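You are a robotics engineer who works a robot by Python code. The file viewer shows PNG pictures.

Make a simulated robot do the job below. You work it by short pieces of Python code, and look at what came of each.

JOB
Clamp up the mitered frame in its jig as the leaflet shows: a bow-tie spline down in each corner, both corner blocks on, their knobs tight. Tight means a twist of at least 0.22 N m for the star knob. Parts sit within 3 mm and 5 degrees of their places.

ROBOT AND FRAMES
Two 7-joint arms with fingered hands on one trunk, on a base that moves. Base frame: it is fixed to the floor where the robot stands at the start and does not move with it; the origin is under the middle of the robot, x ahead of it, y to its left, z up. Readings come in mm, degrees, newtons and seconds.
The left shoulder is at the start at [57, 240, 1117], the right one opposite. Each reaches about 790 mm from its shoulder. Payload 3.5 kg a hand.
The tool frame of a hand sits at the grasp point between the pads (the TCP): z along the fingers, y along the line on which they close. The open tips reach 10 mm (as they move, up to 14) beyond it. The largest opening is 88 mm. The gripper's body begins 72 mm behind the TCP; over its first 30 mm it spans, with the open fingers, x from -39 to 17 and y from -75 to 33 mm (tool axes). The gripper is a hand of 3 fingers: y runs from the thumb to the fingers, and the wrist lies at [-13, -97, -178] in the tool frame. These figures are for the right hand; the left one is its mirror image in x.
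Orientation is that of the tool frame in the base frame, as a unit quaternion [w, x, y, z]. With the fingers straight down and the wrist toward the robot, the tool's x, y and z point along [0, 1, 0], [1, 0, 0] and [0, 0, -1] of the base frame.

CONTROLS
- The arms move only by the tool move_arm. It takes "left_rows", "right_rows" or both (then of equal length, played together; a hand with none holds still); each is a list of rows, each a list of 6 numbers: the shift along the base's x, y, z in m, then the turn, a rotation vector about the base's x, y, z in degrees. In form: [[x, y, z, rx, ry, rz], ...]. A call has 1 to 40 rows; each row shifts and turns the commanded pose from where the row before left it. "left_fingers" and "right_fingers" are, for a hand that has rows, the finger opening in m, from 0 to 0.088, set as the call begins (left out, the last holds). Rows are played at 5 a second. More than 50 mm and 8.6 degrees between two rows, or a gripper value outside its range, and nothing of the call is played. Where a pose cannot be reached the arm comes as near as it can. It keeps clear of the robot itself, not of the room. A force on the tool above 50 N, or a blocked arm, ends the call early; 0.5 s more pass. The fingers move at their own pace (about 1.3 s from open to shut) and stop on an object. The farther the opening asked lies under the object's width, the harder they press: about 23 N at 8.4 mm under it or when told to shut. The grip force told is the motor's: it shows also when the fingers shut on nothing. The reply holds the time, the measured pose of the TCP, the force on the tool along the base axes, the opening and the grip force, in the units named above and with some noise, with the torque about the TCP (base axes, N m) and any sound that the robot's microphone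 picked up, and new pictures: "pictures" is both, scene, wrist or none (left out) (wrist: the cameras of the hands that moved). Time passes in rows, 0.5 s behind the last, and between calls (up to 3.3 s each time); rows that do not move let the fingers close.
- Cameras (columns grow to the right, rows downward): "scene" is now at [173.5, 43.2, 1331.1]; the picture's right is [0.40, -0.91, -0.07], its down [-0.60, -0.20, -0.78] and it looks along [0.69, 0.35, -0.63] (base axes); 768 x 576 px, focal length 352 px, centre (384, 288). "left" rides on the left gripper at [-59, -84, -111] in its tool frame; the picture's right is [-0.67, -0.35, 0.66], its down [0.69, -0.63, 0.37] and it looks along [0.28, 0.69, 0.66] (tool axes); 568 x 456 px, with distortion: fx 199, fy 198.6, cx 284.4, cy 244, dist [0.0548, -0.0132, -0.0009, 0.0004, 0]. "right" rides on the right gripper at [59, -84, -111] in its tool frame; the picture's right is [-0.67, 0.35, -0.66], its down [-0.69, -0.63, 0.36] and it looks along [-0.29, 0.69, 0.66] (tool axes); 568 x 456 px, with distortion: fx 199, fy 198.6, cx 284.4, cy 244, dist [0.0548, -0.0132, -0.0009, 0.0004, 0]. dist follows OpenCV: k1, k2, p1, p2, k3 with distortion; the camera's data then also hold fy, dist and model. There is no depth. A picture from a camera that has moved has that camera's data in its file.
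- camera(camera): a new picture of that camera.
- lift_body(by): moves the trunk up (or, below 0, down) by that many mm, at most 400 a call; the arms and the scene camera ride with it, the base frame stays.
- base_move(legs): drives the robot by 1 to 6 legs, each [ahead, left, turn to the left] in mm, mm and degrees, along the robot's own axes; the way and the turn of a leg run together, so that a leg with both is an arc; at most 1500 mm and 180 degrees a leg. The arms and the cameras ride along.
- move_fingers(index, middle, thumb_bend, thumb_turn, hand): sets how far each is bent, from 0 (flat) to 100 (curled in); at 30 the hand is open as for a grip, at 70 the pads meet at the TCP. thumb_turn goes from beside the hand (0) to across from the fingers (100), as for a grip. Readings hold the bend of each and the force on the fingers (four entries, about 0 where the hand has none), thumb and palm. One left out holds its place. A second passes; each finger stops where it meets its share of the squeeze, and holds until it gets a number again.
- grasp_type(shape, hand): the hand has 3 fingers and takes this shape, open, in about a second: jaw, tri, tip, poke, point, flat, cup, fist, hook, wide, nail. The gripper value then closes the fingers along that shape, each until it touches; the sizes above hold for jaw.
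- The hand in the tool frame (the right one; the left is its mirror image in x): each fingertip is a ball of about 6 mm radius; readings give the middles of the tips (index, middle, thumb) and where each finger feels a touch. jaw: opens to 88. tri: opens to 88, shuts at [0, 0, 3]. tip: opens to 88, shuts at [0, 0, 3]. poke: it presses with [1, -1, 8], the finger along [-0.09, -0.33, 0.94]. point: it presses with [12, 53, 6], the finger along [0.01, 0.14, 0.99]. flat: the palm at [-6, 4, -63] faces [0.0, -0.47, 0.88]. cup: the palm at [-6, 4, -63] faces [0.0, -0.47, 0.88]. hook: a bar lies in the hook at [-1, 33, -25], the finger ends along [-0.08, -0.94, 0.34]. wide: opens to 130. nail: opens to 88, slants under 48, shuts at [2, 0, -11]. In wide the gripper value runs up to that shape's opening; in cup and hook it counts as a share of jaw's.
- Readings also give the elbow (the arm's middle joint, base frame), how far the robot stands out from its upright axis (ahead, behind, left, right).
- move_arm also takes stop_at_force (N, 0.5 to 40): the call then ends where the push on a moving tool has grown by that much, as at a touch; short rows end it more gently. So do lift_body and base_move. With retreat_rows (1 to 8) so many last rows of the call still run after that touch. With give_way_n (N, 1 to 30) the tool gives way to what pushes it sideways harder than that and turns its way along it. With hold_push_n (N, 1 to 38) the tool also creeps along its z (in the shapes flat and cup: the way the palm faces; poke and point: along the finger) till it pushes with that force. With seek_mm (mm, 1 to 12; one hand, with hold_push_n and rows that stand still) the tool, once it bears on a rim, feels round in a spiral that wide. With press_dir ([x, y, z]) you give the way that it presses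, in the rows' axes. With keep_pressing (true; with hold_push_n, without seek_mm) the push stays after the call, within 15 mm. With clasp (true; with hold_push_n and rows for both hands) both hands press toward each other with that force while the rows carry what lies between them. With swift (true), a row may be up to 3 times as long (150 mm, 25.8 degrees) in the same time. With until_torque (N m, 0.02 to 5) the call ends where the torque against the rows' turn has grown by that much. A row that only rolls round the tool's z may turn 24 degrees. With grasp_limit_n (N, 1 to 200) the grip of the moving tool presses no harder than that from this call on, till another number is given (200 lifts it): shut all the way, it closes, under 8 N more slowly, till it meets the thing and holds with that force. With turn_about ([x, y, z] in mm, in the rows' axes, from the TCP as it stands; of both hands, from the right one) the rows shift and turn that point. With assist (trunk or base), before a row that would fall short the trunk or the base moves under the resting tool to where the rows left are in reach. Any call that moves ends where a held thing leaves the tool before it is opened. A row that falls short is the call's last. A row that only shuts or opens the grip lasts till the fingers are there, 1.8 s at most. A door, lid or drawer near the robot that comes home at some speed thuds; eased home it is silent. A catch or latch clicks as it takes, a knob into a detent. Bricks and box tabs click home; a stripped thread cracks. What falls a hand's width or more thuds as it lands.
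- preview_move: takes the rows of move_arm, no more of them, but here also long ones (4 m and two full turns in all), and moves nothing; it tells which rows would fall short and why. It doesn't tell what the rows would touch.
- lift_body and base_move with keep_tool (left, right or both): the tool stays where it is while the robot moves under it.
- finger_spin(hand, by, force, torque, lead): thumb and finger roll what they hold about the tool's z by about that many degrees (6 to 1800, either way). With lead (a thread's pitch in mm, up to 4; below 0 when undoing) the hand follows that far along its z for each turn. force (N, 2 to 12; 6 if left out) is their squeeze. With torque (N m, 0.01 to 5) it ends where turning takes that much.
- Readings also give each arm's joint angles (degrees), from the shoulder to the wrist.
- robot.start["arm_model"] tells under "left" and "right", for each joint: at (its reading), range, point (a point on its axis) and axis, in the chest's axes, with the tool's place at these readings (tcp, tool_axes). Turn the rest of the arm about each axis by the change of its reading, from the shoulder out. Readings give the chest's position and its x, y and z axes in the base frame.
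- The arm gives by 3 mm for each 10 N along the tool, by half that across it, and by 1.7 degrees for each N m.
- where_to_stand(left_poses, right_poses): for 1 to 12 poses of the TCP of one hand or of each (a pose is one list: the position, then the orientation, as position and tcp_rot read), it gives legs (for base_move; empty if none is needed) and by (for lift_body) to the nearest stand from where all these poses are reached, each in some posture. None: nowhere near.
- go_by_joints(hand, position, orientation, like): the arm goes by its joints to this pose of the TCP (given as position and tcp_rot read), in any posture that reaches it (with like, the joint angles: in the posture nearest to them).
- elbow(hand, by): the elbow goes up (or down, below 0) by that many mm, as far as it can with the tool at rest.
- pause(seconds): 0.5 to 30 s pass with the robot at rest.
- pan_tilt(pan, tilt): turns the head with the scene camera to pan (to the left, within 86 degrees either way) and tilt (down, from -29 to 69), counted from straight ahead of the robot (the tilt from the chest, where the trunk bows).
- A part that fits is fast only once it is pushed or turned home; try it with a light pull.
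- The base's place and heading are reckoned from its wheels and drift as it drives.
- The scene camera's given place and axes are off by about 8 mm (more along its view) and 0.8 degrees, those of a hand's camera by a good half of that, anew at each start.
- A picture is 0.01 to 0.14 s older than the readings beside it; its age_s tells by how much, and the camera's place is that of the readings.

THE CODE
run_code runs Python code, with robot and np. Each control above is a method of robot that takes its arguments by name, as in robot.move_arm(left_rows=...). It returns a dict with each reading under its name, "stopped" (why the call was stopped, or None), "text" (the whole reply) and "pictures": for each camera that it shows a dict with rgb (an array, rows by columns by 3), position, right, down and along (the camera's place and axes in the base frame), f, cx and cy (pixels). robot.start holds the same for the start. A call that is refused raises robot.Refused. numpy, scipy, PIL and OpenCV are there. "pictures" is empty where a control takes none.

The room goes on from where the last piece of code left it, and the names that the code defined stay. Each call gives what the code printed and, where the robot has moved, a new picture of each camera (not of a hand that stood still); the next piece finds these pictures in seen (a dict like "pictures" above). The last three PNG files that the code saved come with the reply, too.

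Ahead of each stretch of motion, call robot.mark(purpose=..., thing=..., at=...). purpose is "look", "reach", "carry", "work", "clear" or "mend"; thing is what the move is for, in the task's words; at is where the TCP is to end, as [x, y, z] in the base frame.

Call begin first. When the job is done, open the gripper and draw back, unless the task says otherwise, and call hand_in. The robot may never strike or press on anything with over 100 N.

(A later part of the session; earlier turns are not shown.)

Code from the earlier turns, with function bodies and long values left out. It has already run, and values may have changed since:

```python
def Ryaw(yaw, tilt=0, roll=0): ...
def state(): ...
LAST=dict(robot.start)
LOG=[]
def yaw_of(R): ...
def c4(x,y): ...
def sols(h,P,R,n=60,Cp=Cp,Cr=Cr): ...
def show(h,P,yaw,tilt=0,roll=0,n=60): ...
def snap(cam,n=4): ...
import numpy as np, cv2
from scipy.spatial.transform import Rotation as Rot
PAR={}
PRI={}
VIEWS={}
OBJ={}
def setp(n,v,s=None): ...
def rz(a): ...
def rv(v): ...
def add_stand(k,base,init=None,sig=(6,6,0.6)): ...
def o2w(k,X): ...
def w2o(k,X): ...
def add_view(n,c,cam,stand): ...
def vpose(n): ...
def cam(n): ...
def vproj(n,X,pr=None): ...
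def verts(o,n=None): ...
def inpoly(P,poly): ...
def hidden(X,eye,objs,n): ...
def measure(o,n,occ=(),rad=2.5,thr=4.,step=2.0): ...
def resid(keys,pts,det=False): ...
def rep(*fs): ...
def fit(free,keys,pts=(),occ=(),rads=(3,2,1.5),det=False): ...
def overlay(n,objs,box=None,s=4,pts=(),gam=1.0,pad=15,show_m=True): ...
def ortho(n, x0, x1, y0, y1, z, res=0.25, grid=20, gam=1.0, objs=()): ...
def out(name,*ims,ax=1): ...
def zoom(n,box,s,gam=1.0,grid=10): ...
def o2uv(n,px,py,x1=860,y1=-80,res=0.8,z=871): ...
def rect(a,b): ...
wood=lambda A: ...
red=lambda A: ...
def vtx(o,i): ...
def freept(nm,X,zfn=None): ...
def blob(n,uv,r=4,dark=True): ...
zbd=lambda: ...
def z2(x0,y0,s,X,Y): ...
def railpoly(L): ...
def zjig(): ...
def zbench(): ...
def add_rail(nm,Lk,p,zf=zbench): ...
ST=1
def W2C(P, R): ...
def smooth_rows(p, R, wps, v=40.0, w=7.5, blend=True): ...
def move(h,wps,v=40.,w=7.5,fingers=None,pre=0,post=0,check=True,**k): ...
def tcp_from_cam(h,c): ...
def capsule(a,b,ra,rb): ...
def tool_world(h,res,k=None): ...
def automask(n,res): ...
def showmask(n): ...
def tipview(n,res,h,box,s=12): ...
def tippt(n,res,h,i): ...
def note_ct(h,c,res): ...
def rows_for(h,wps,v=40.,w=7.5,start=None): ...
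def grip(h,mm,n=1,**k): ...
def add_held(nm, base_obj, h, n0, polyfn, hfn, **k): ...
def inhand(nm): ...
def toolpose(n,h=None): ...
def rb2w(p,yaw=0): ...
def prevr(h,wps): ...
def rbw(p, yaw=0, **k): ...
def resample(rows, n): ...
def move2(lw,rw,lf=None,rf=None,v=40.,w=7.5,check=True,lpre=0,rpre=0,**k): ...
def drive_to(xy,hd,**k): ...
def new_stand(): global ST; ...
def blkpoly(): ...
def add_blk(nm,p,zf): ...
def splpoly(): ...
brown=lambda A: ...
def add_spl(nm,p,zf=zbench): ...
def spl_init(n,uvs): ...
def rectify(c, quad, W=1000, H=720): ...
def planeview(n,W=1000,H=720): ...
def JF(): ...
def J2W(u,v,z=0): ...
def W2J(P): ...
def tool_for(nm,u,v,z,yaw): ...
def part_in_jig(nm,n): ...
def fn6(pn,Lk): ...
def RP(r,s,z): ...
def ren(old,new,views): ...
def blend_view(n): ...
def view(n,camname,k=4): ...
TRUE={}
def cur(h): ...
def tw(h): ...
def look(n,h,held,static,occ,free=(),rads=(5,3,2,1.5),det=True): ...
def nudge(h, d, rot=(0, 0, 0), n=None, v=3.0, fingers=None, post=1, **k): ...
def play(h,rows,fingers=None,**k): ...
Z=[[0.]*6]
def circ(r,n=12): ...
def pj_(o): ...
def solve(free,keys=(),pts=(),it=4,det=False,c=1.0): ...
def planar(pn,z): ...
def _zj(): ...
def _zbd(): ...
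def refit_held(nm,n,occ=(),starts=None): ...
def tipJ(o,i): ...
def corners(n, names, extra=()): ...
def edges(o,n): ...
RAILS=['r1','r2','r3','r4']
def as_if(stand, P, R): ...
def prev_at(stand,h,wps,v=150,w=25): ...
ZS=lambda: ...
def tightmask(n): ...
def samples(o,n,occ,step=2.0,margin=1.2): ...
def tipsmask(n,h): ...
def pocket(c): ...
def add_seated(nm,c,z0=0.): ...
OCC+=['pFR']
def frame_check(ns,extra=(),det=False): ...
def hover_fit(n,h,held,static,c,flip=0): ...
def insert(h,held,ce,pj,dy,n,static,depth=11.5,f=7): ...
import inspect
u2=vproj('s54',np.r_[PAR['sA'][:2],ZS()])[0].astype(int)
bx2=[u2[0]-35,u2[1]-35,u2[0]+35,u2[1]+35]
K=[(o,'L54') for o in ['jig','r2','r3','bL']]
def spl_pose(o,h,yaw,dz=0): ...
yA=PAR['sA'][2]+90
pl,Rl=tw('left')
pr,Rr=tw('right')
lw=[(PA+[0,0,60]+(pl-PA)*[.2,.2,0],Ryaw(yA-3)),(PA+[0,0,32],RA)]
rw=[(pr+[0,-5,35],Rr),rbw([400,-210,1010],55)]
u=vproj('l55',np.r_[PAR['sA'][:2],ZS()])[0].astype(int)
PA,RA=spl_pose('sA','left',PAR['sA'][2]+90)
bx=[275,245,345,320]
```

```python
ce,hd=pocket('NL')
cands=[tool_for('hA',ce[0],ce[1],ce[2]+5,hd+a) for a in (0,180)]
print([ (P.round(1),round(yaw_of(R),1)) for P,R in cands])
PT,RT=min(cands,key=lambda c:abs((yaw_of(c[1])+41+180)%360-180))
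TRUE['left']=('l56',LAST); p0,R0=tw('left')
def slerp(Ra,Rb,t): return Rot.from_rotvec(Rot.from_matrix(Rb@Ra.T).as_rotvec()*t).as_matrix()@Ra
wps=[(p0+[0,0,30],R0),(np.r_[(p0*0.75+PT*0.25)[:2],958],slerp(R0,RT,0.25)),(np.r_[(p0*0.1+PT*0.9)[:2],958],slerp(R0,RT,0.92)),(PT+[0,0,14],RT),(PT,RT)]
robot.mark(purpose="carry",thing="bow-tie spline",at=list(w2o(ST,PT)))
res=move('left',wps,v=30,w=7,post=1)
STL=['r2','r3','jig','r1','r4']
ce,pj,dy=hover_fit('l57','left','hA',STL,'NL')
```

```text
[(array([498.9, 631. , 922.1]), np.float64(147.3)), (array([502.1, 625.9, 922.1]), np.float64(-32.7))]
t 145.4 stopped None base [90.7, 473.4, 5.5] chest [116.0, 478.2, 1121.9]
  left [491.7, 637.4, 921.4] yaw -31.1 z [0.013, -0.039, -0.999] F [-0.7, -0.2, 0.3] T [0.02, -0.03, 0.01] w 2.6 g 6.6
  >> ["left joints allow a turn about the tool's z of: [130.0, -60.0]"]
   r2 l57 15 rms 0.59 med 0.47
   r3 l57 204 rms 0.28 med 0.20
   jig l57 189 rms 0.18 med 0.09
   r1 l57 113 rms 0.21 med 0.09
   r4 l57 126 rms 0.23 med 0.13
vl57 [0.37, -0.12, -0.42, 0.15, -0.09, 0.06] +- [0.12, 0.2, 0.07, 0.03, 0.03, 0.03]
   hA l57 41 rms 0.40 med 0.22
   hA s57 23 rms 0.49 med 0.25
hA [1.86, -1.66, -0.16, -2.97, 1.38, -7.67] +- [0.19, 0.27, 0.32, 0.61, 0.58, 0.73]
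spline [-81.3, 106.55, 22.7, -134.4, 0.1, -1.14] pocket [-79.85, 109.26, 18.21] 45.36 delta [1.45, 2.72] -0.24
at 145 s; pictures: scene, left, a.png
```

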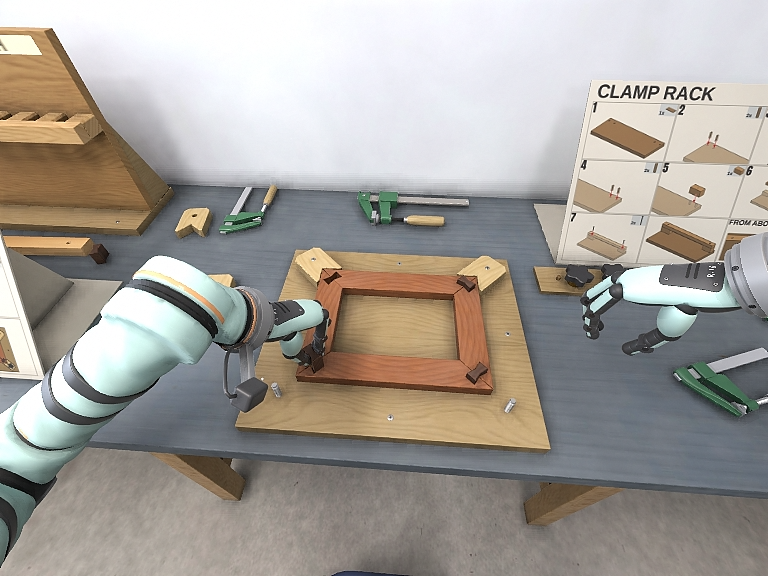

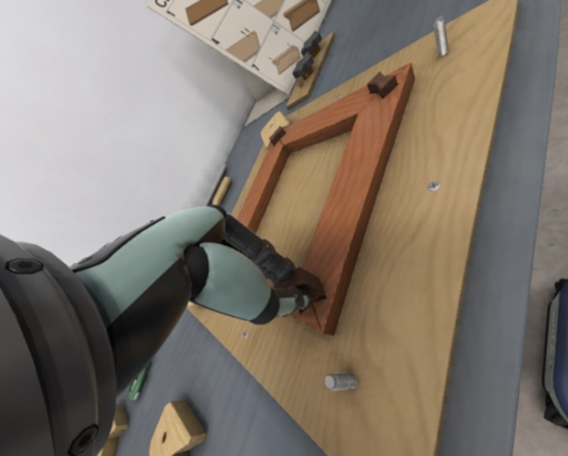

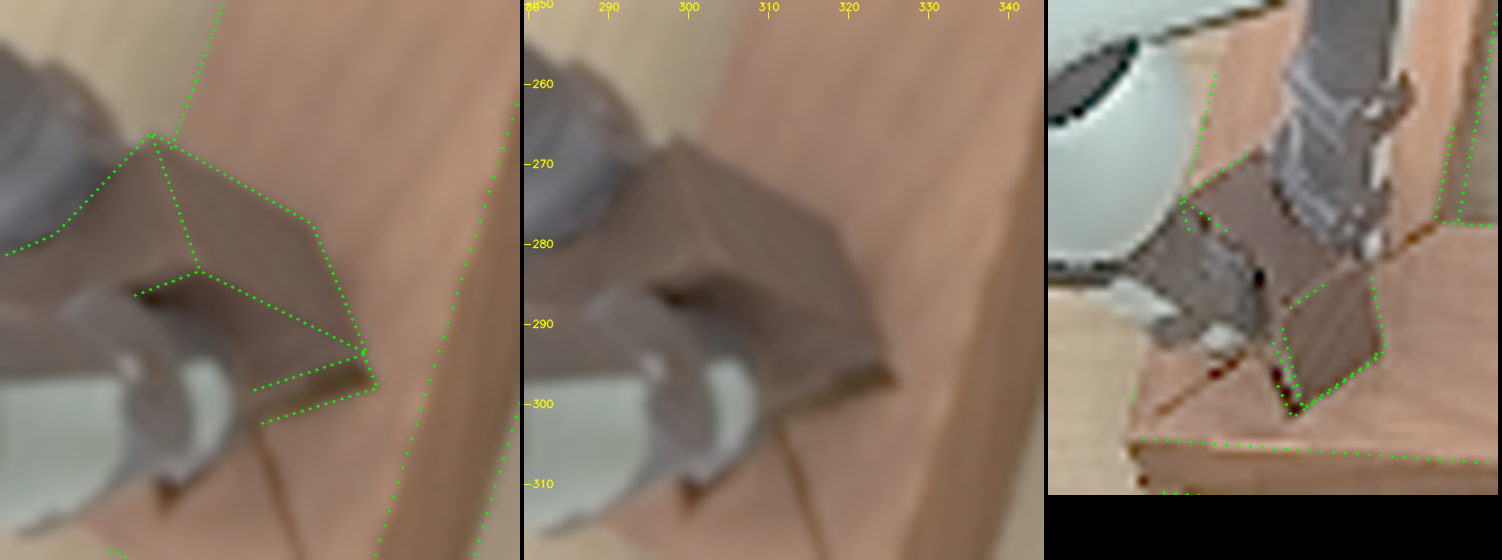

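```python
d,p2=insert('left','hA',ce,pj,dy,'l58',STL)
```

```text
t 147.3 stopped stopped in row 7 (left hand): the force on the tool changed by as much as was asked; the commanded pose now lies on the row's line, as far along as the tool got base [90.7, 473.4, 5.5] chest [115.8, 478.3, 1121.9]
  left [491.9, 639.3, 914.3] yaw -31.6 z [0.012, -0.037, -0.999] F [0.4, 0.0, 0.3] T [0.01, 0.0, -0.01] w 3.6 g 7.0
  >> ["left joints allow a turn about the tool's z of: [130.0, -40.0]", "stopped in row 7 (left hand): the force on the tool changed by as much as was asked; the commanded pose now lies on the row's line, as far along as the tool got"]
  ff [7.7, 1.7, 0.0, 0.1, 9.1, 0.1] mean None
spline [-80.21, 109.58, 15.51, -134.87, 0.1, -1.21] depth 3.7
at 147 s; pictures: scene, left, b.png
```

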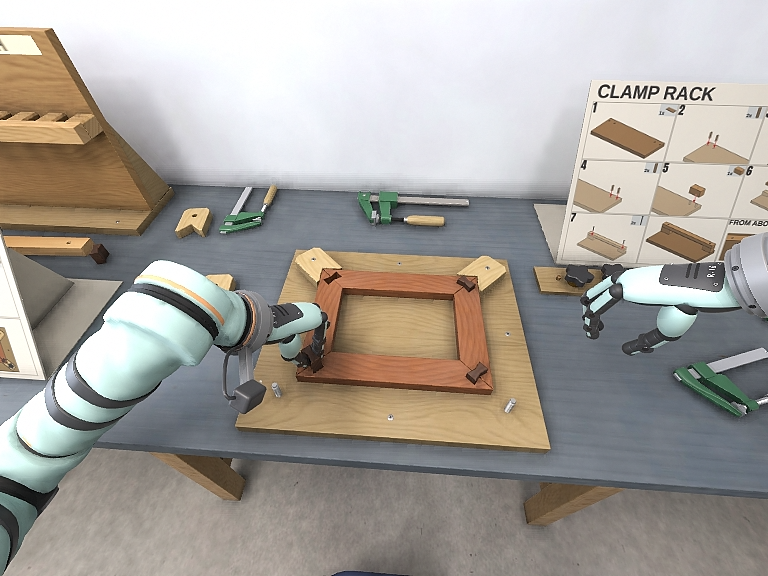

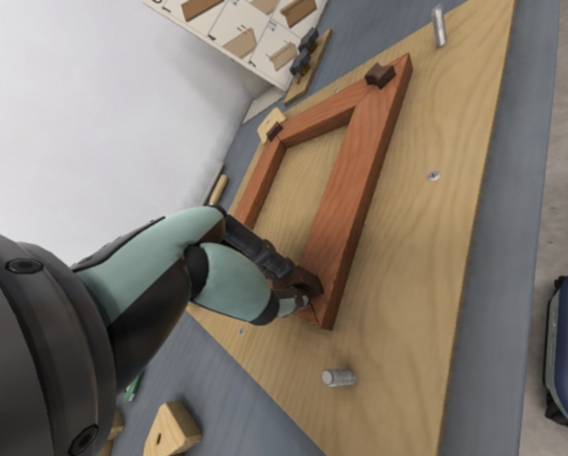

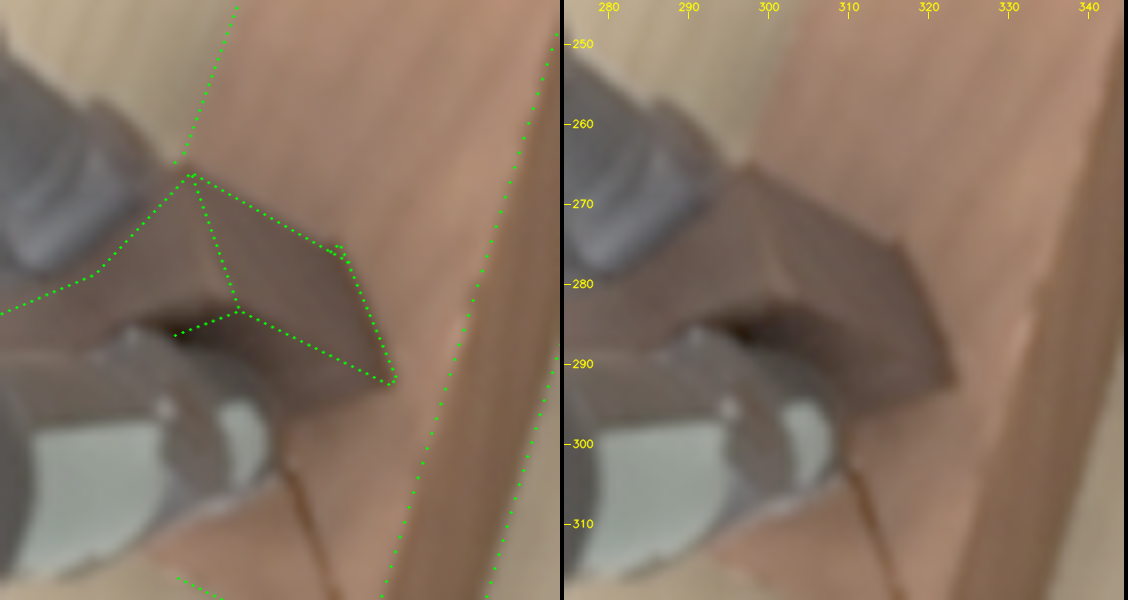

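```python
def recheck(n,h,held,static,c,sig=(1,1,2,2,2,2)):
    sn='s'+n[1:]; view(sn,'scene'); VIEWS[sn]['mate']={h:n}; tipsmask(sn,h)
    KS=[(o,sn) for o in RAILS+['jig','bL','bR']]
    fit(['v'+sn],KS,occ=OCC+[held],rads=(2.5,1.5,1.2))
    PRI[held]=(PAR[held].copy(),np.array(sig,float))
    fit([held],[(held,n),(held,sn)],occ=RAILS,rads=(3,2,1.5,1.2),det=True); rep(held)
    ce,hd=pocket(c); pj=part_in_jig(held,n); dy=(hd-pj[3]+90)%180-90
    print('spline',np.round(pj,2).tolist(),'pocket',ce.round(2).tolist(),round(hd,2),'delta',(ce[:2]-pj[:2]).round(2).tolist(),round(dy,2),'depth',round(ce[2]+PAR['gz'][0]-pj[2],1))
    u=vproj(sn,J2W(*ce))[0].astype(int); bx=[280,250,345,320] if h=='left' else [225,250,290,320]; bs=[u[0]-22,u[1]-30,u[0]+22,u[1]+20]
    out('a.png',overlay(n,[held]+[o for o in static if o!='jig'],box=bx,s=8,gam=0.5),zoom(n,bx,8,gam=0.5))
    out('b.png',overlay(sn,[held]+RAILS,box=bs,s=12,gam=0.5),zoom(sn,bs,12,gam=0.5))
    return ce,pj,dy
ce,pj,dy=recheck('l58','left','hA',STL,'NL')
print(LOG[-1][2]['text'][:200])
```

```text
hA l58 38 rms 0.41 med 0.12
   hA s58 20 rms 0.40 med 0.33
hA [2.5, -1.98, 1.91, -4.36, 1.41, -7.96] +- [0.32, 0.36, 0.61, 0.77, 0.83, 0.81]
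spline [-80.87, 109.33, 17.58, -135.18, 0.03, -2.6] pocket [-79.85, 109.26, 18.21] 45.36 delta [1.02, -0.07] 0.54 depth 1.6
time: 147.3
left_position: [491.9, 639.3, 914.3]
left_tcp_rot: [0.019, 0.873, 0.488, -0.004]
left_ft_force: [0.4, 0.0, 0.3]
left_torque: [0.01, 0.0, -0.01]
left_width: 3.6
left_grasp_force: 7.0
left_s
at 147 s; pictures: a.png, b.png
```

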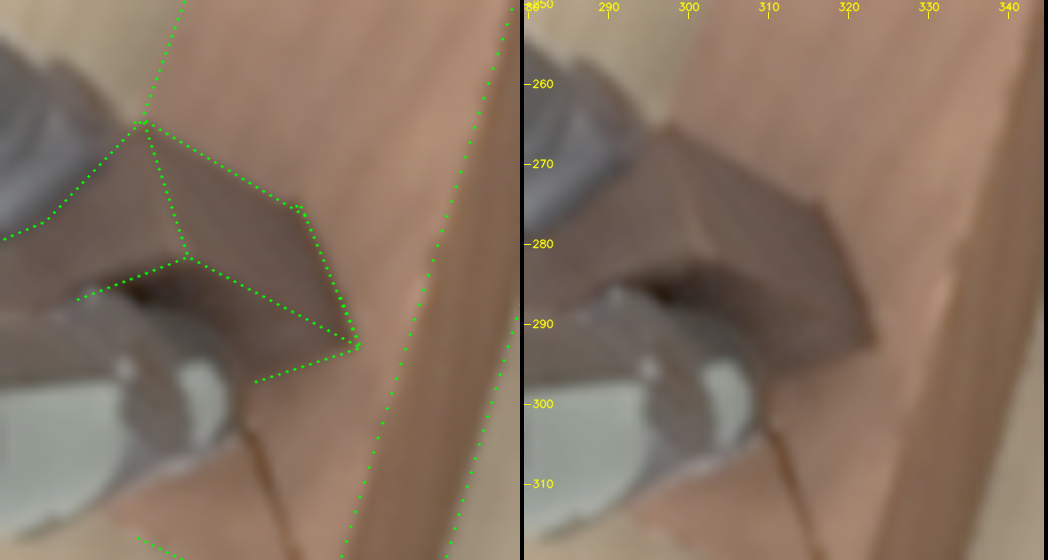

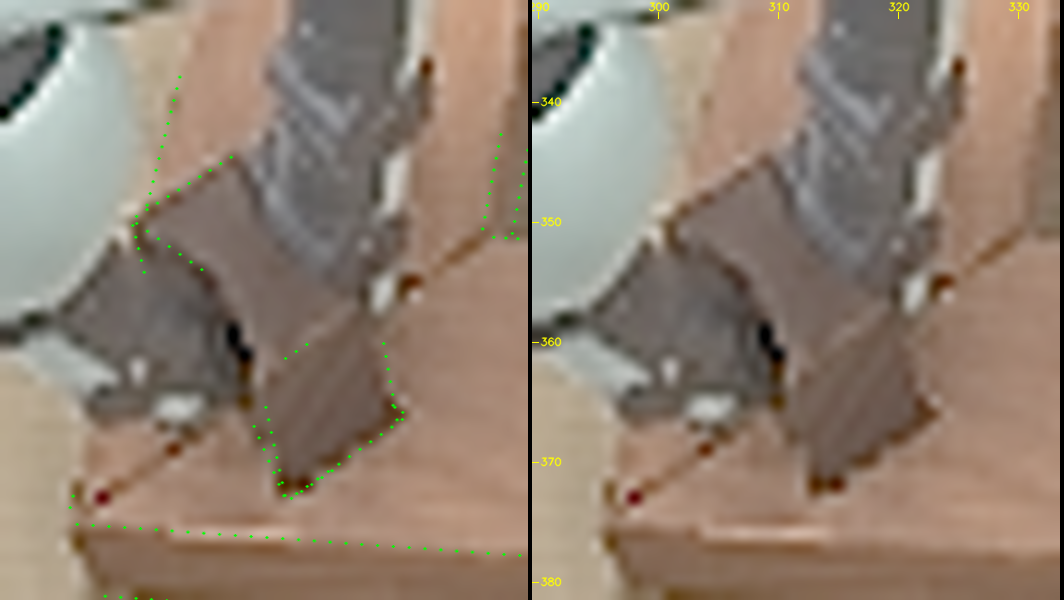

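```python
def correct(h,held,n,ce,pj,dy,gain=1.0,lift=0.):
    poly,hh,R,t=OBJ[held]['fn'](n); P,Rt=toolpose(n,h); Rj=rz(PAR['jig'][2])
    Rd=rz(PAR['jig'][2]+pj[3]+dy); w=Rot.from_matrix(Rd@R.T).as_rotvec()*gain; Q=Rot.from_rotvec(w).as_matrix()
    td=t+gain*(J2W(ce[0],ce[1],pj[2])-t)+[0,0,lift]; Pn=td+Q@(P-t)
    return Rj.T@(Pn-P),Rj.T@np.degrees(w)
d,w=correct('left','hA','l58',ce,pj,dy,0.85,0.5); print(d,w)
rows=nudge('left',d,w,n=2)+nudge('left',[0,0,-4.5],v=1.2)+nudge('left',[0,0,-4.5],v=2.3)
res=play('left',rows,stop_at_force=7)
n='l59'; view(n,'left'); tightmask(n); fit(['v'+n],[(o,n) for o in STL],occ=OCC+['hA'],rads=(3,1.5,1.2)); TRUE['left']=(n,LAST)
ce,pj,dy=recheck(n,'left','hA',STL,'NL')
```

```text
[0.3 0.5 0.6] [-1.6 -1.5  0.5]
t 149.4 stopped None base [90.7, 473.4, 5.5] chest [115.0, 477.8, 1121.5]
  left [491.8, 641.1, 907.6] yaw -31.2 z [0.044, -0.062, -0.997] F [1.2, 0.3, 1.9] T [0.03, 0.04, 0.02] w 3.2 g 7.3
  >> ["left joints allow a turn about the tool's z of: [290.0, -40.0]"]
  ff [7.3, 1.8, 0.0, 0.0, 10.2, 0.0] mean None
   hA l59 28 rms 0.43 med 0.19
   hA s59 14 rms 0.37 med 0.25
hA [2.56, -2.63, 2.83, -4.42, 2.39, -8.62] +- [0.41, 0.54, 0.69, 1.15, 1.04, 0.87]
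spline [-81.41, 109.89, 11.73, -135.25, 1.08, -0.56] pocket [-79.85, 109.26, 18.21] 45.36 delta [1.56, -0.62] 0.61 depth 7.5
at 149 s; pictures: scene, left, a.png, b.png
```

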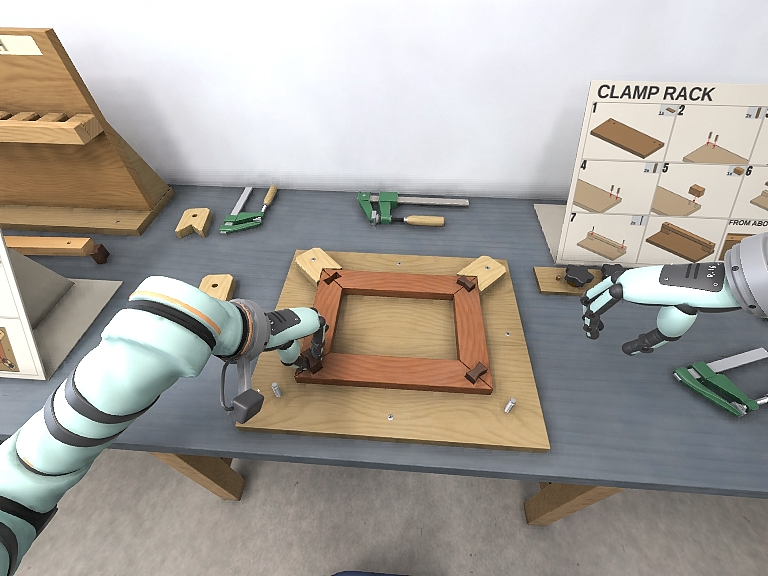

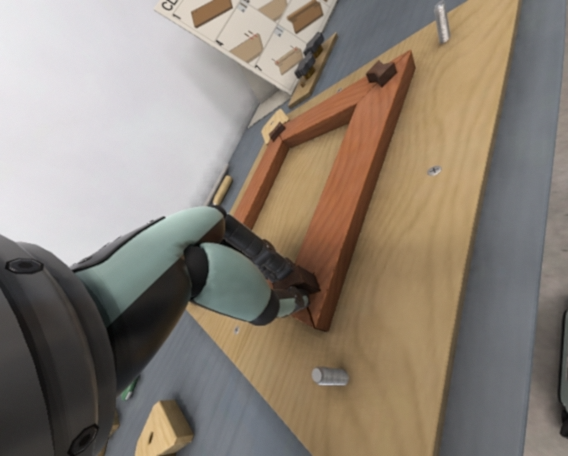

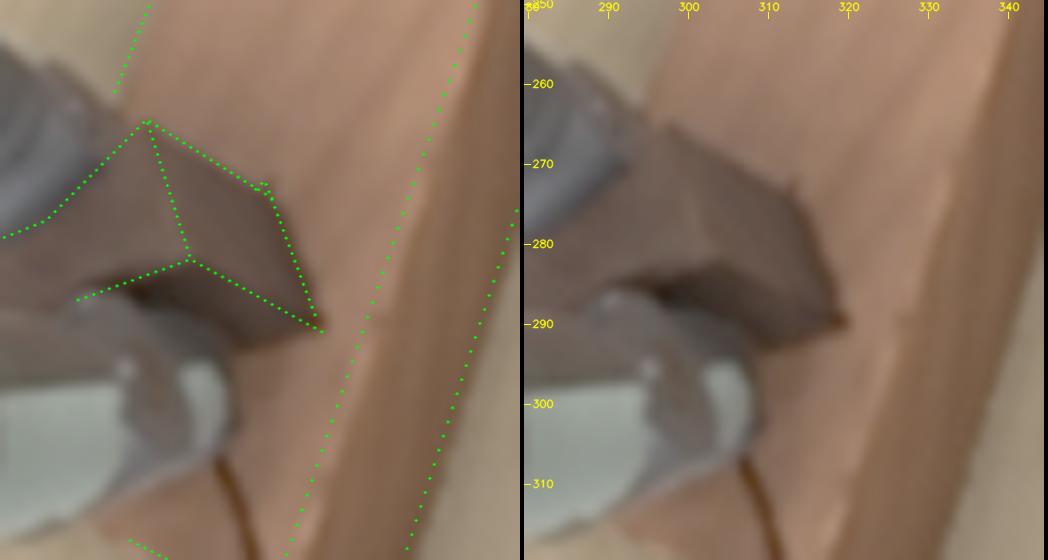

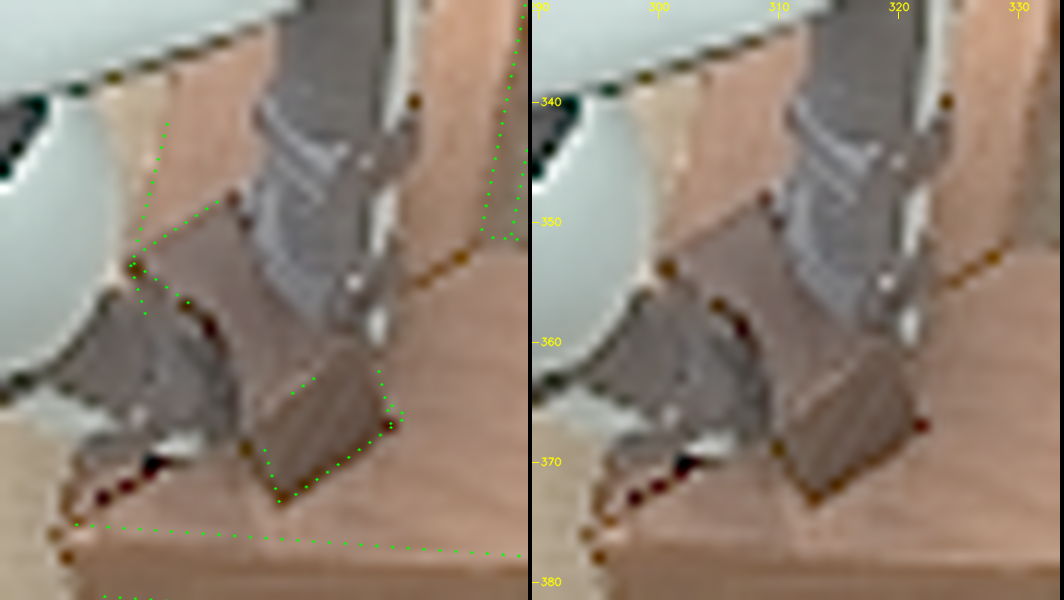

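```python
print([ (o,pj_(o)) for o in RAILS])
```

```text
[('r1', [79.72, -0.13, -0.22]), ('r2', [0.12, 109.88, 90.24]), ('r3', [-80.56, -1.06, -180.36]), ('r4', [-1.09, -110.47, -89.72])]
at 149 s; pictures: none, as the robot has not moved
```

```python
view('r59','right'); tightmask('r59')
for o in ['pFR','pNR']: PRI[o]=(PAR[o].copy(),np.array([1.5,1.5,2,3]))
OCC.append('hA')
frame_check(['l59','s59','r59'],extra=['pFR','pNR'],det=True)
OCC.remove('hA')
print(pocket('NL'), part_in_jig('hA','l59'))
out('a.png',overlay('s59',RAILS+['pFR','pNR'],box=[280,240,520,410],s=5,gam=0.7))
```

```text
r1 l59 121 rms 0.23 med 0.12
   r2 l59 9 rms 0.41 med 0.34
   r3 l59 203 rms 0.28 med 0.20
   r4 l59 126 rms 0.23 med 0.13
   bR l59 29 rms 0.20 med 0.07
   jig l59 189 rms 0.21 med 0.10
   pFR l59 19 rms 0.30 med 0.06
   pNR l59 36 rms 0.38 med 0.17
   r1 s59 170 rms 0.32 med 0.18
   r2 s59 58 rms 0.33 med 0.18
   r3 s59 191 rms 0.27 med 0.18
   r4 s59 122 rms 0.36 med 0.25
   bL s59 68 rms 0.32 med 0.16
   bR s59 71 rms 0.27 med 0.16
   jig s59 241 rms 0.19 med 0.13
   pFR s59 15 rms 0.30 med 0.10
   pNR s59 22 rms 0.24 med 0.17
   r1 r59 102 rms 0.24 med 0.14
   r2 r59 92 rms 0.31 med 0.10
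   r3 r59 168 rms 0.22 med 0.12
   r4 r59 113 rms 0.20 med 0.08
   bL r59 25 rms 0.21 med 0.12
   jig r59 234 rms 0.32 med 0.10
   pNR r59 25 rms 0.48 med 0.18
[[79.71, 0.07, -0.18], [-1.4, 110.43, 90.06], [-81.53, -0.05, -179.8], [-1.12, -110.41, -89.66]]
FL {'shear': 0.76, 'gap': 1.32, 'ang': 0.24, 'c': [79.26, 110.26, 18.21]}
NL {'shear': -0.13, 'gap': 0.62, 'ang': 0.13, 'c': [-81.59, 110.11, 18.21]}
NR {'shear': -0.52, 'gap': 0.6, 'ang': 0.14, 'c': [-81.07, -110.44, 18.21]}
FR {'shear': -0.39, 'gap': 0.33, 'ang': -0.52, 'c': [79.06, -109.9, 18.21]}
pFR [79.01, -110.42, 45.22, -0.01] +- [0.54, 0.4, 1.37, 0.42]
pNR [-80.85, -110.38, -45.69, 0.31] +- [0.15, 0.19, 0.62, 0.15]
(array([-81.6, 110.1,  18.2]), np.float64(44.99352871329649)) [ -81.4  110.3   11.1 -135.3    1.    -0.4]
at 149 s; pictures: a.png
```

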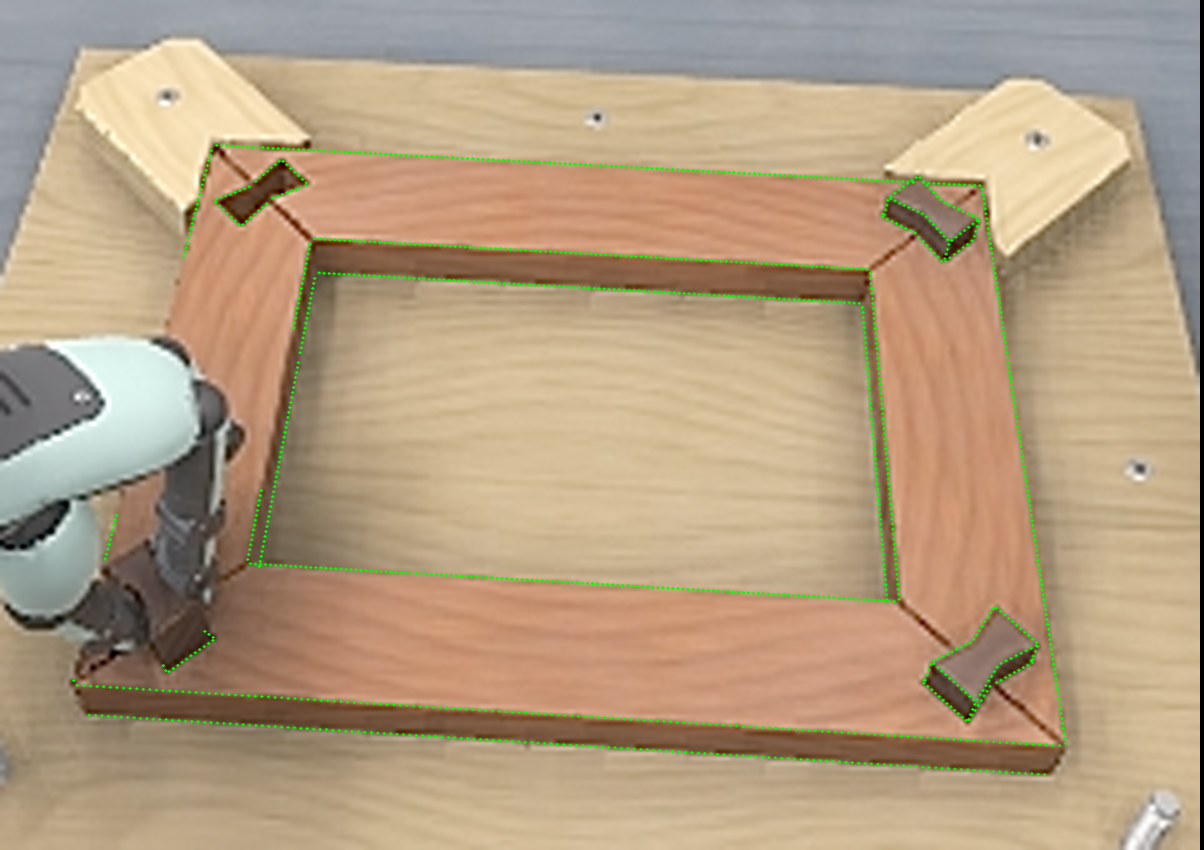

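```python
robot.mark(purpose="work",thing="bow-tie spline",at=list(np.array(LAST['left_position'])+[2.5,0,-1]))
res=play('left',nudge('left',[2.7,-0.3,-0.8],n=3),stop_at_force=6)
view('l60','left'); tightmask('l60'); view('r60','right'); tightmask('r60'); view('s60','scene'); VIEWS['s60']['mate']={'left':'l60'}; tipsmask('s60','left')
OCC.append('hA'); frame_check(['l60','s60','r60'],extra=['pFR','pNR']); OCC.remove('hA'); TRUE['left']=('l60',LAST)
print(pocket('NL'), part_in_jig('hA','l60'))
```

```text
t 150.2 stopped None base [90.7, 473.4, 5.5] chest [115.0, 478.6, 1121.2]
  left [493.4, 640.6, 906.7] yaw -31.2 z [0.042, -0.061, -0.997] F [-2.1, -0.2, 4.2] T [0.01, 0.06, -0.02] w 2.1 g 7.0
  >> ["left joints allow a turn about the tool's z of: [290.0, -40.0]"]
  ff [6.4, 1.6, 0.0, 0.0, 13.3, 0.0] mean None
[[79.72, -0.08, -0.19], [-0.86, 109.81, 90.28], [-81.11, -0.31, -180.1], [-0.95, -110.39, -89.68]]
FL {'shear': 0.53, 'gap': 0.86, 'ang': 0.48, 'c': [79.55, 110.03, 18.21]}
NL {'shear': -0.28, 'gap': -0.18, 'ang': -0.39, 'c': [-80.82, 109.52, 18.21]}
NR {'shear': -0.07, 'gap': 0.6, 'ang': 0.42, 'c': [-81.06, -110.54, 18.21]}
FR {'shear': -0.35, 'gap': 0.11, 'ang': -0.51, 'c': [79.13, -109.98, 18.21]}
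pFR [78.97, -110.28, 45.01, 0.01] +- [0.53, 0.41, 1.36, 0.41]
pNR [-80.9, -110.49, -45.49, 0.28] +- [0.15, 0.2, 0.61, 0.15]
(array([-80.9, 109.5,  18.2]), np.float64(44.78823264131847)) [ -79.8  109.6   11.3 -135.3    1.    -0.5]
at 150 s; pictures: scene
```

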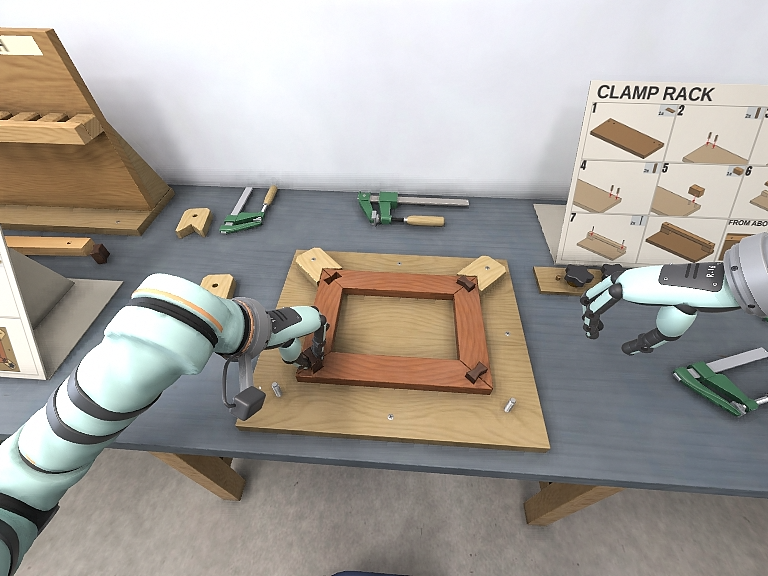

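```python
robot.mark(purpose="clear",thing="bow-tie spline",at=list(np.array(LAST['left_position'])+[0,0,24]))
res=play('left',nudge('left',[0.5,0,2.6],n=1))
res=play('left',nudge('left',[0,0,1.5],n=1)+Z*2+nudge('left',[0,0,20],n=2),fingers=22)
add_seated('pNL','NL'); PRI['pNL']=(PAR['pNL'].copy(),np.array([1,1,2,10.])); OCC.append('pNL')
view('l61','left'); tightmask('l61'); view('r61','right'); tightmask('r61'); view('s61','scene'); VIEWS['s61']['mate']={'left':'l61'}; tipsmask('s61','left')
frame_check(['l61','s61','r61'],extra=['pFR','pNR','pNL']); TRUE['left']=('l61',LAST)
n='l61'; u=vproj(n,J2W(*pocket('NL')[0]))[0].astype(int); bx=[u[0]-35,u[1]-40,u[0]+35,u[1]+30]
out('a.png',overlay(n,['pNL','r3','r2'],box=bx,s=8,gam=0.5),zoom(n,bx,8,gam=0.5))
```

```text
t 150.9 stopped None base [90.7, 473.4, 5.5] chest [114.1, 478.1, 1122.2]
  left [495.8, 641.9, 907.3] yaw -31.2 z [0.043, -0.063, -0.997] F [-0.8, 0.4, -0.2] T [0.0, 0.03, 0.0] w 2.1 g 6.9
  >> ["left joints allow a turn about the tool's z of: [290.0, -40.0]"]
  ff [6.2, 1.5, 0.0, 0.0, 8.9, 0.0] mean None
t 152.3 stopped None base [90.7, 473.4, 5.5] chest [114.4, 477.9, 1122.3]
  left [495.3, 641.2, 928.8] yaw -31.2 z [0.043, -0.063, -0.997] F [-0.3, 0.4, -0.6] T [0.0, -0.01, 0.02] w 20.7 g 0.1
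  >> ["left joints allow a turn about the tool's z of: [130.0, -60.0]"]
  ff [0.1, 0.0, 0.0, 0.1, 0.1, 0.1] mean None
[[79.87, -0.02, -0.13], [0.21, 109.91, 90.5], [-80.4, -0.62, -180.34], [-0.96, -110.4, -89.69]]
FL {'shear': -0.46, 'gap': 0.36, 'ang': 0.63, 'c': [80.1, 110.26, 18.21]}
NL {'shear': -0.12, 'gap': -0.16, 'ang': -0.84, 'c': [-79.7, 109.27, 18.21]}
NR {'shear': -0.03, 'gap': 0.21, 'ang': 0.65, 'c': [-80.94, -110.69, 18.21]}
FR {'shear': -0.49, 'gap': 0.35, 'ang': -0.44, 'c': [79.26, -109.96, 18.21]}
pFR [79.27, -110.52, 44.93, -0.18] +- [0.57, 0.43, 1.41, 0.46]
pNR [-80.99, -110.47, -45.11, 0.25] +- [0.15, 0.19, 0.66, 0.17]
pNL [-79.86, 109.31, 44.82, 0.55] +- [0.25, 0.17, 0.81, 0.36]
at 152 s; pictures: scene, left, a.png
```

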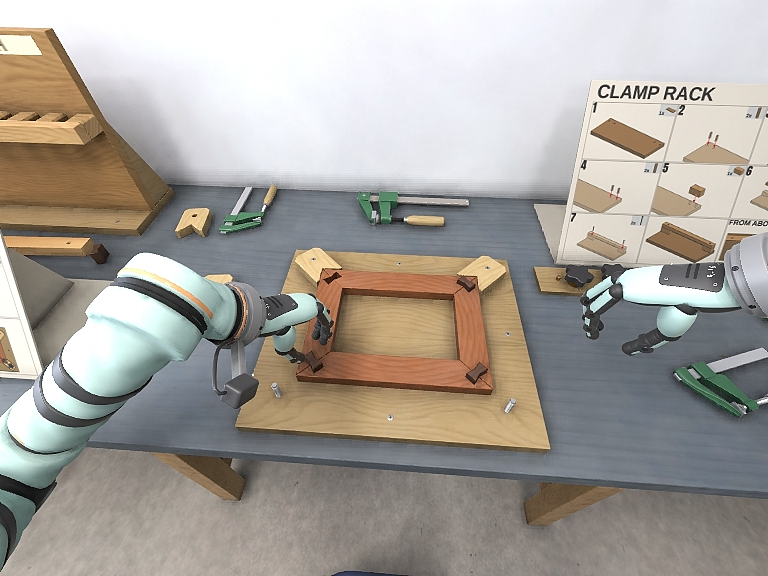

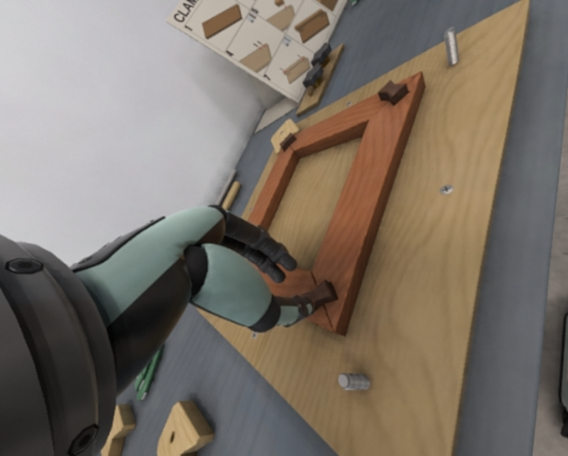

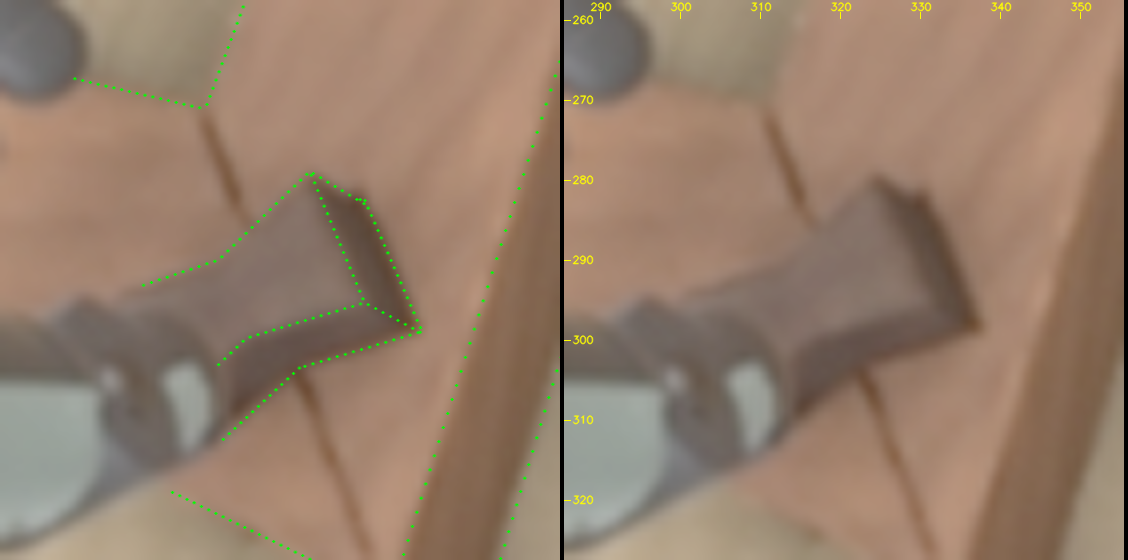

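```python
X=np.r_[PAR['sB'][:2],ZS()]
ims=[]
for n in ['s61','l55','l56','r61','R54']:
    u=vproj(n,X)[0].astype(int); bx=[u[0]-25,u[1]-25,u[0]+25,u[1]+25]; print(n,u, np.linalg.norm(vpose(n)[0]-X))
    if n!='R54': ims.append(overlay(n,['sB'],box=bx,s=8,gam=0.5))
out('a.png',*ims)
print([ (n,VIEWS[n]['cam'],VIEWS[n].get('st')) for n in VIEWS][:30]); print(VIEWS['s61'].keys())
out('b.png',zoom('s61',[0,20,260,340],4,gam=0.8))
out('c.png',zoom('l55',[0,0,320,260],4,gam=0.8))
```

```text
s61 [ 94 248] 840.6852621912435
l55 [231 177] 406.26498294935925
l56 [217 165] 393.51110428672615
r61 [284  62] 914.3198081253112
R54 [263  13] 770.4299467110192
[('s0', 'scene', 0), ('l0', 'left', 0), ('r0', 'right', 0), ('s2', 'scene', 0), ('s4', 'scene', 0), ('r4', 'right', 0), ('s5', 'scene', 1), ('r5', 'right', 1), ('l5', 'left', 1), ('r6', 'right', 1), ('s6', 'scene', 1), ('r7', 'right', 1), ('r8', 'right', 1), ('l8', 'left', 1), ('s9', 'scene', 2), ('l9', 'left', 2), ('r9', 'right', 2), ('l10', 'left', 2), ('l11', 'left', 2), ('l12', 'left', 2), ('s12', 'scene', 2), ('l13', 'left', 2), ('s13', 'scene', 2), ('r13', 'right', 2), ('l14', 'left', 2), ('s14', 'scene', 2), ('l15', 'left', 2), ('l16', 'left', 2), ('l17', 'left', 2), ('l18', 'left', 2)]
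dict_keys(['c', 'cam', 'st', 'R', 'p', 'res', 'mask', 'mate', 'mask_tips'])
at 152 s; pictures: a.png, b.png, c.png
```

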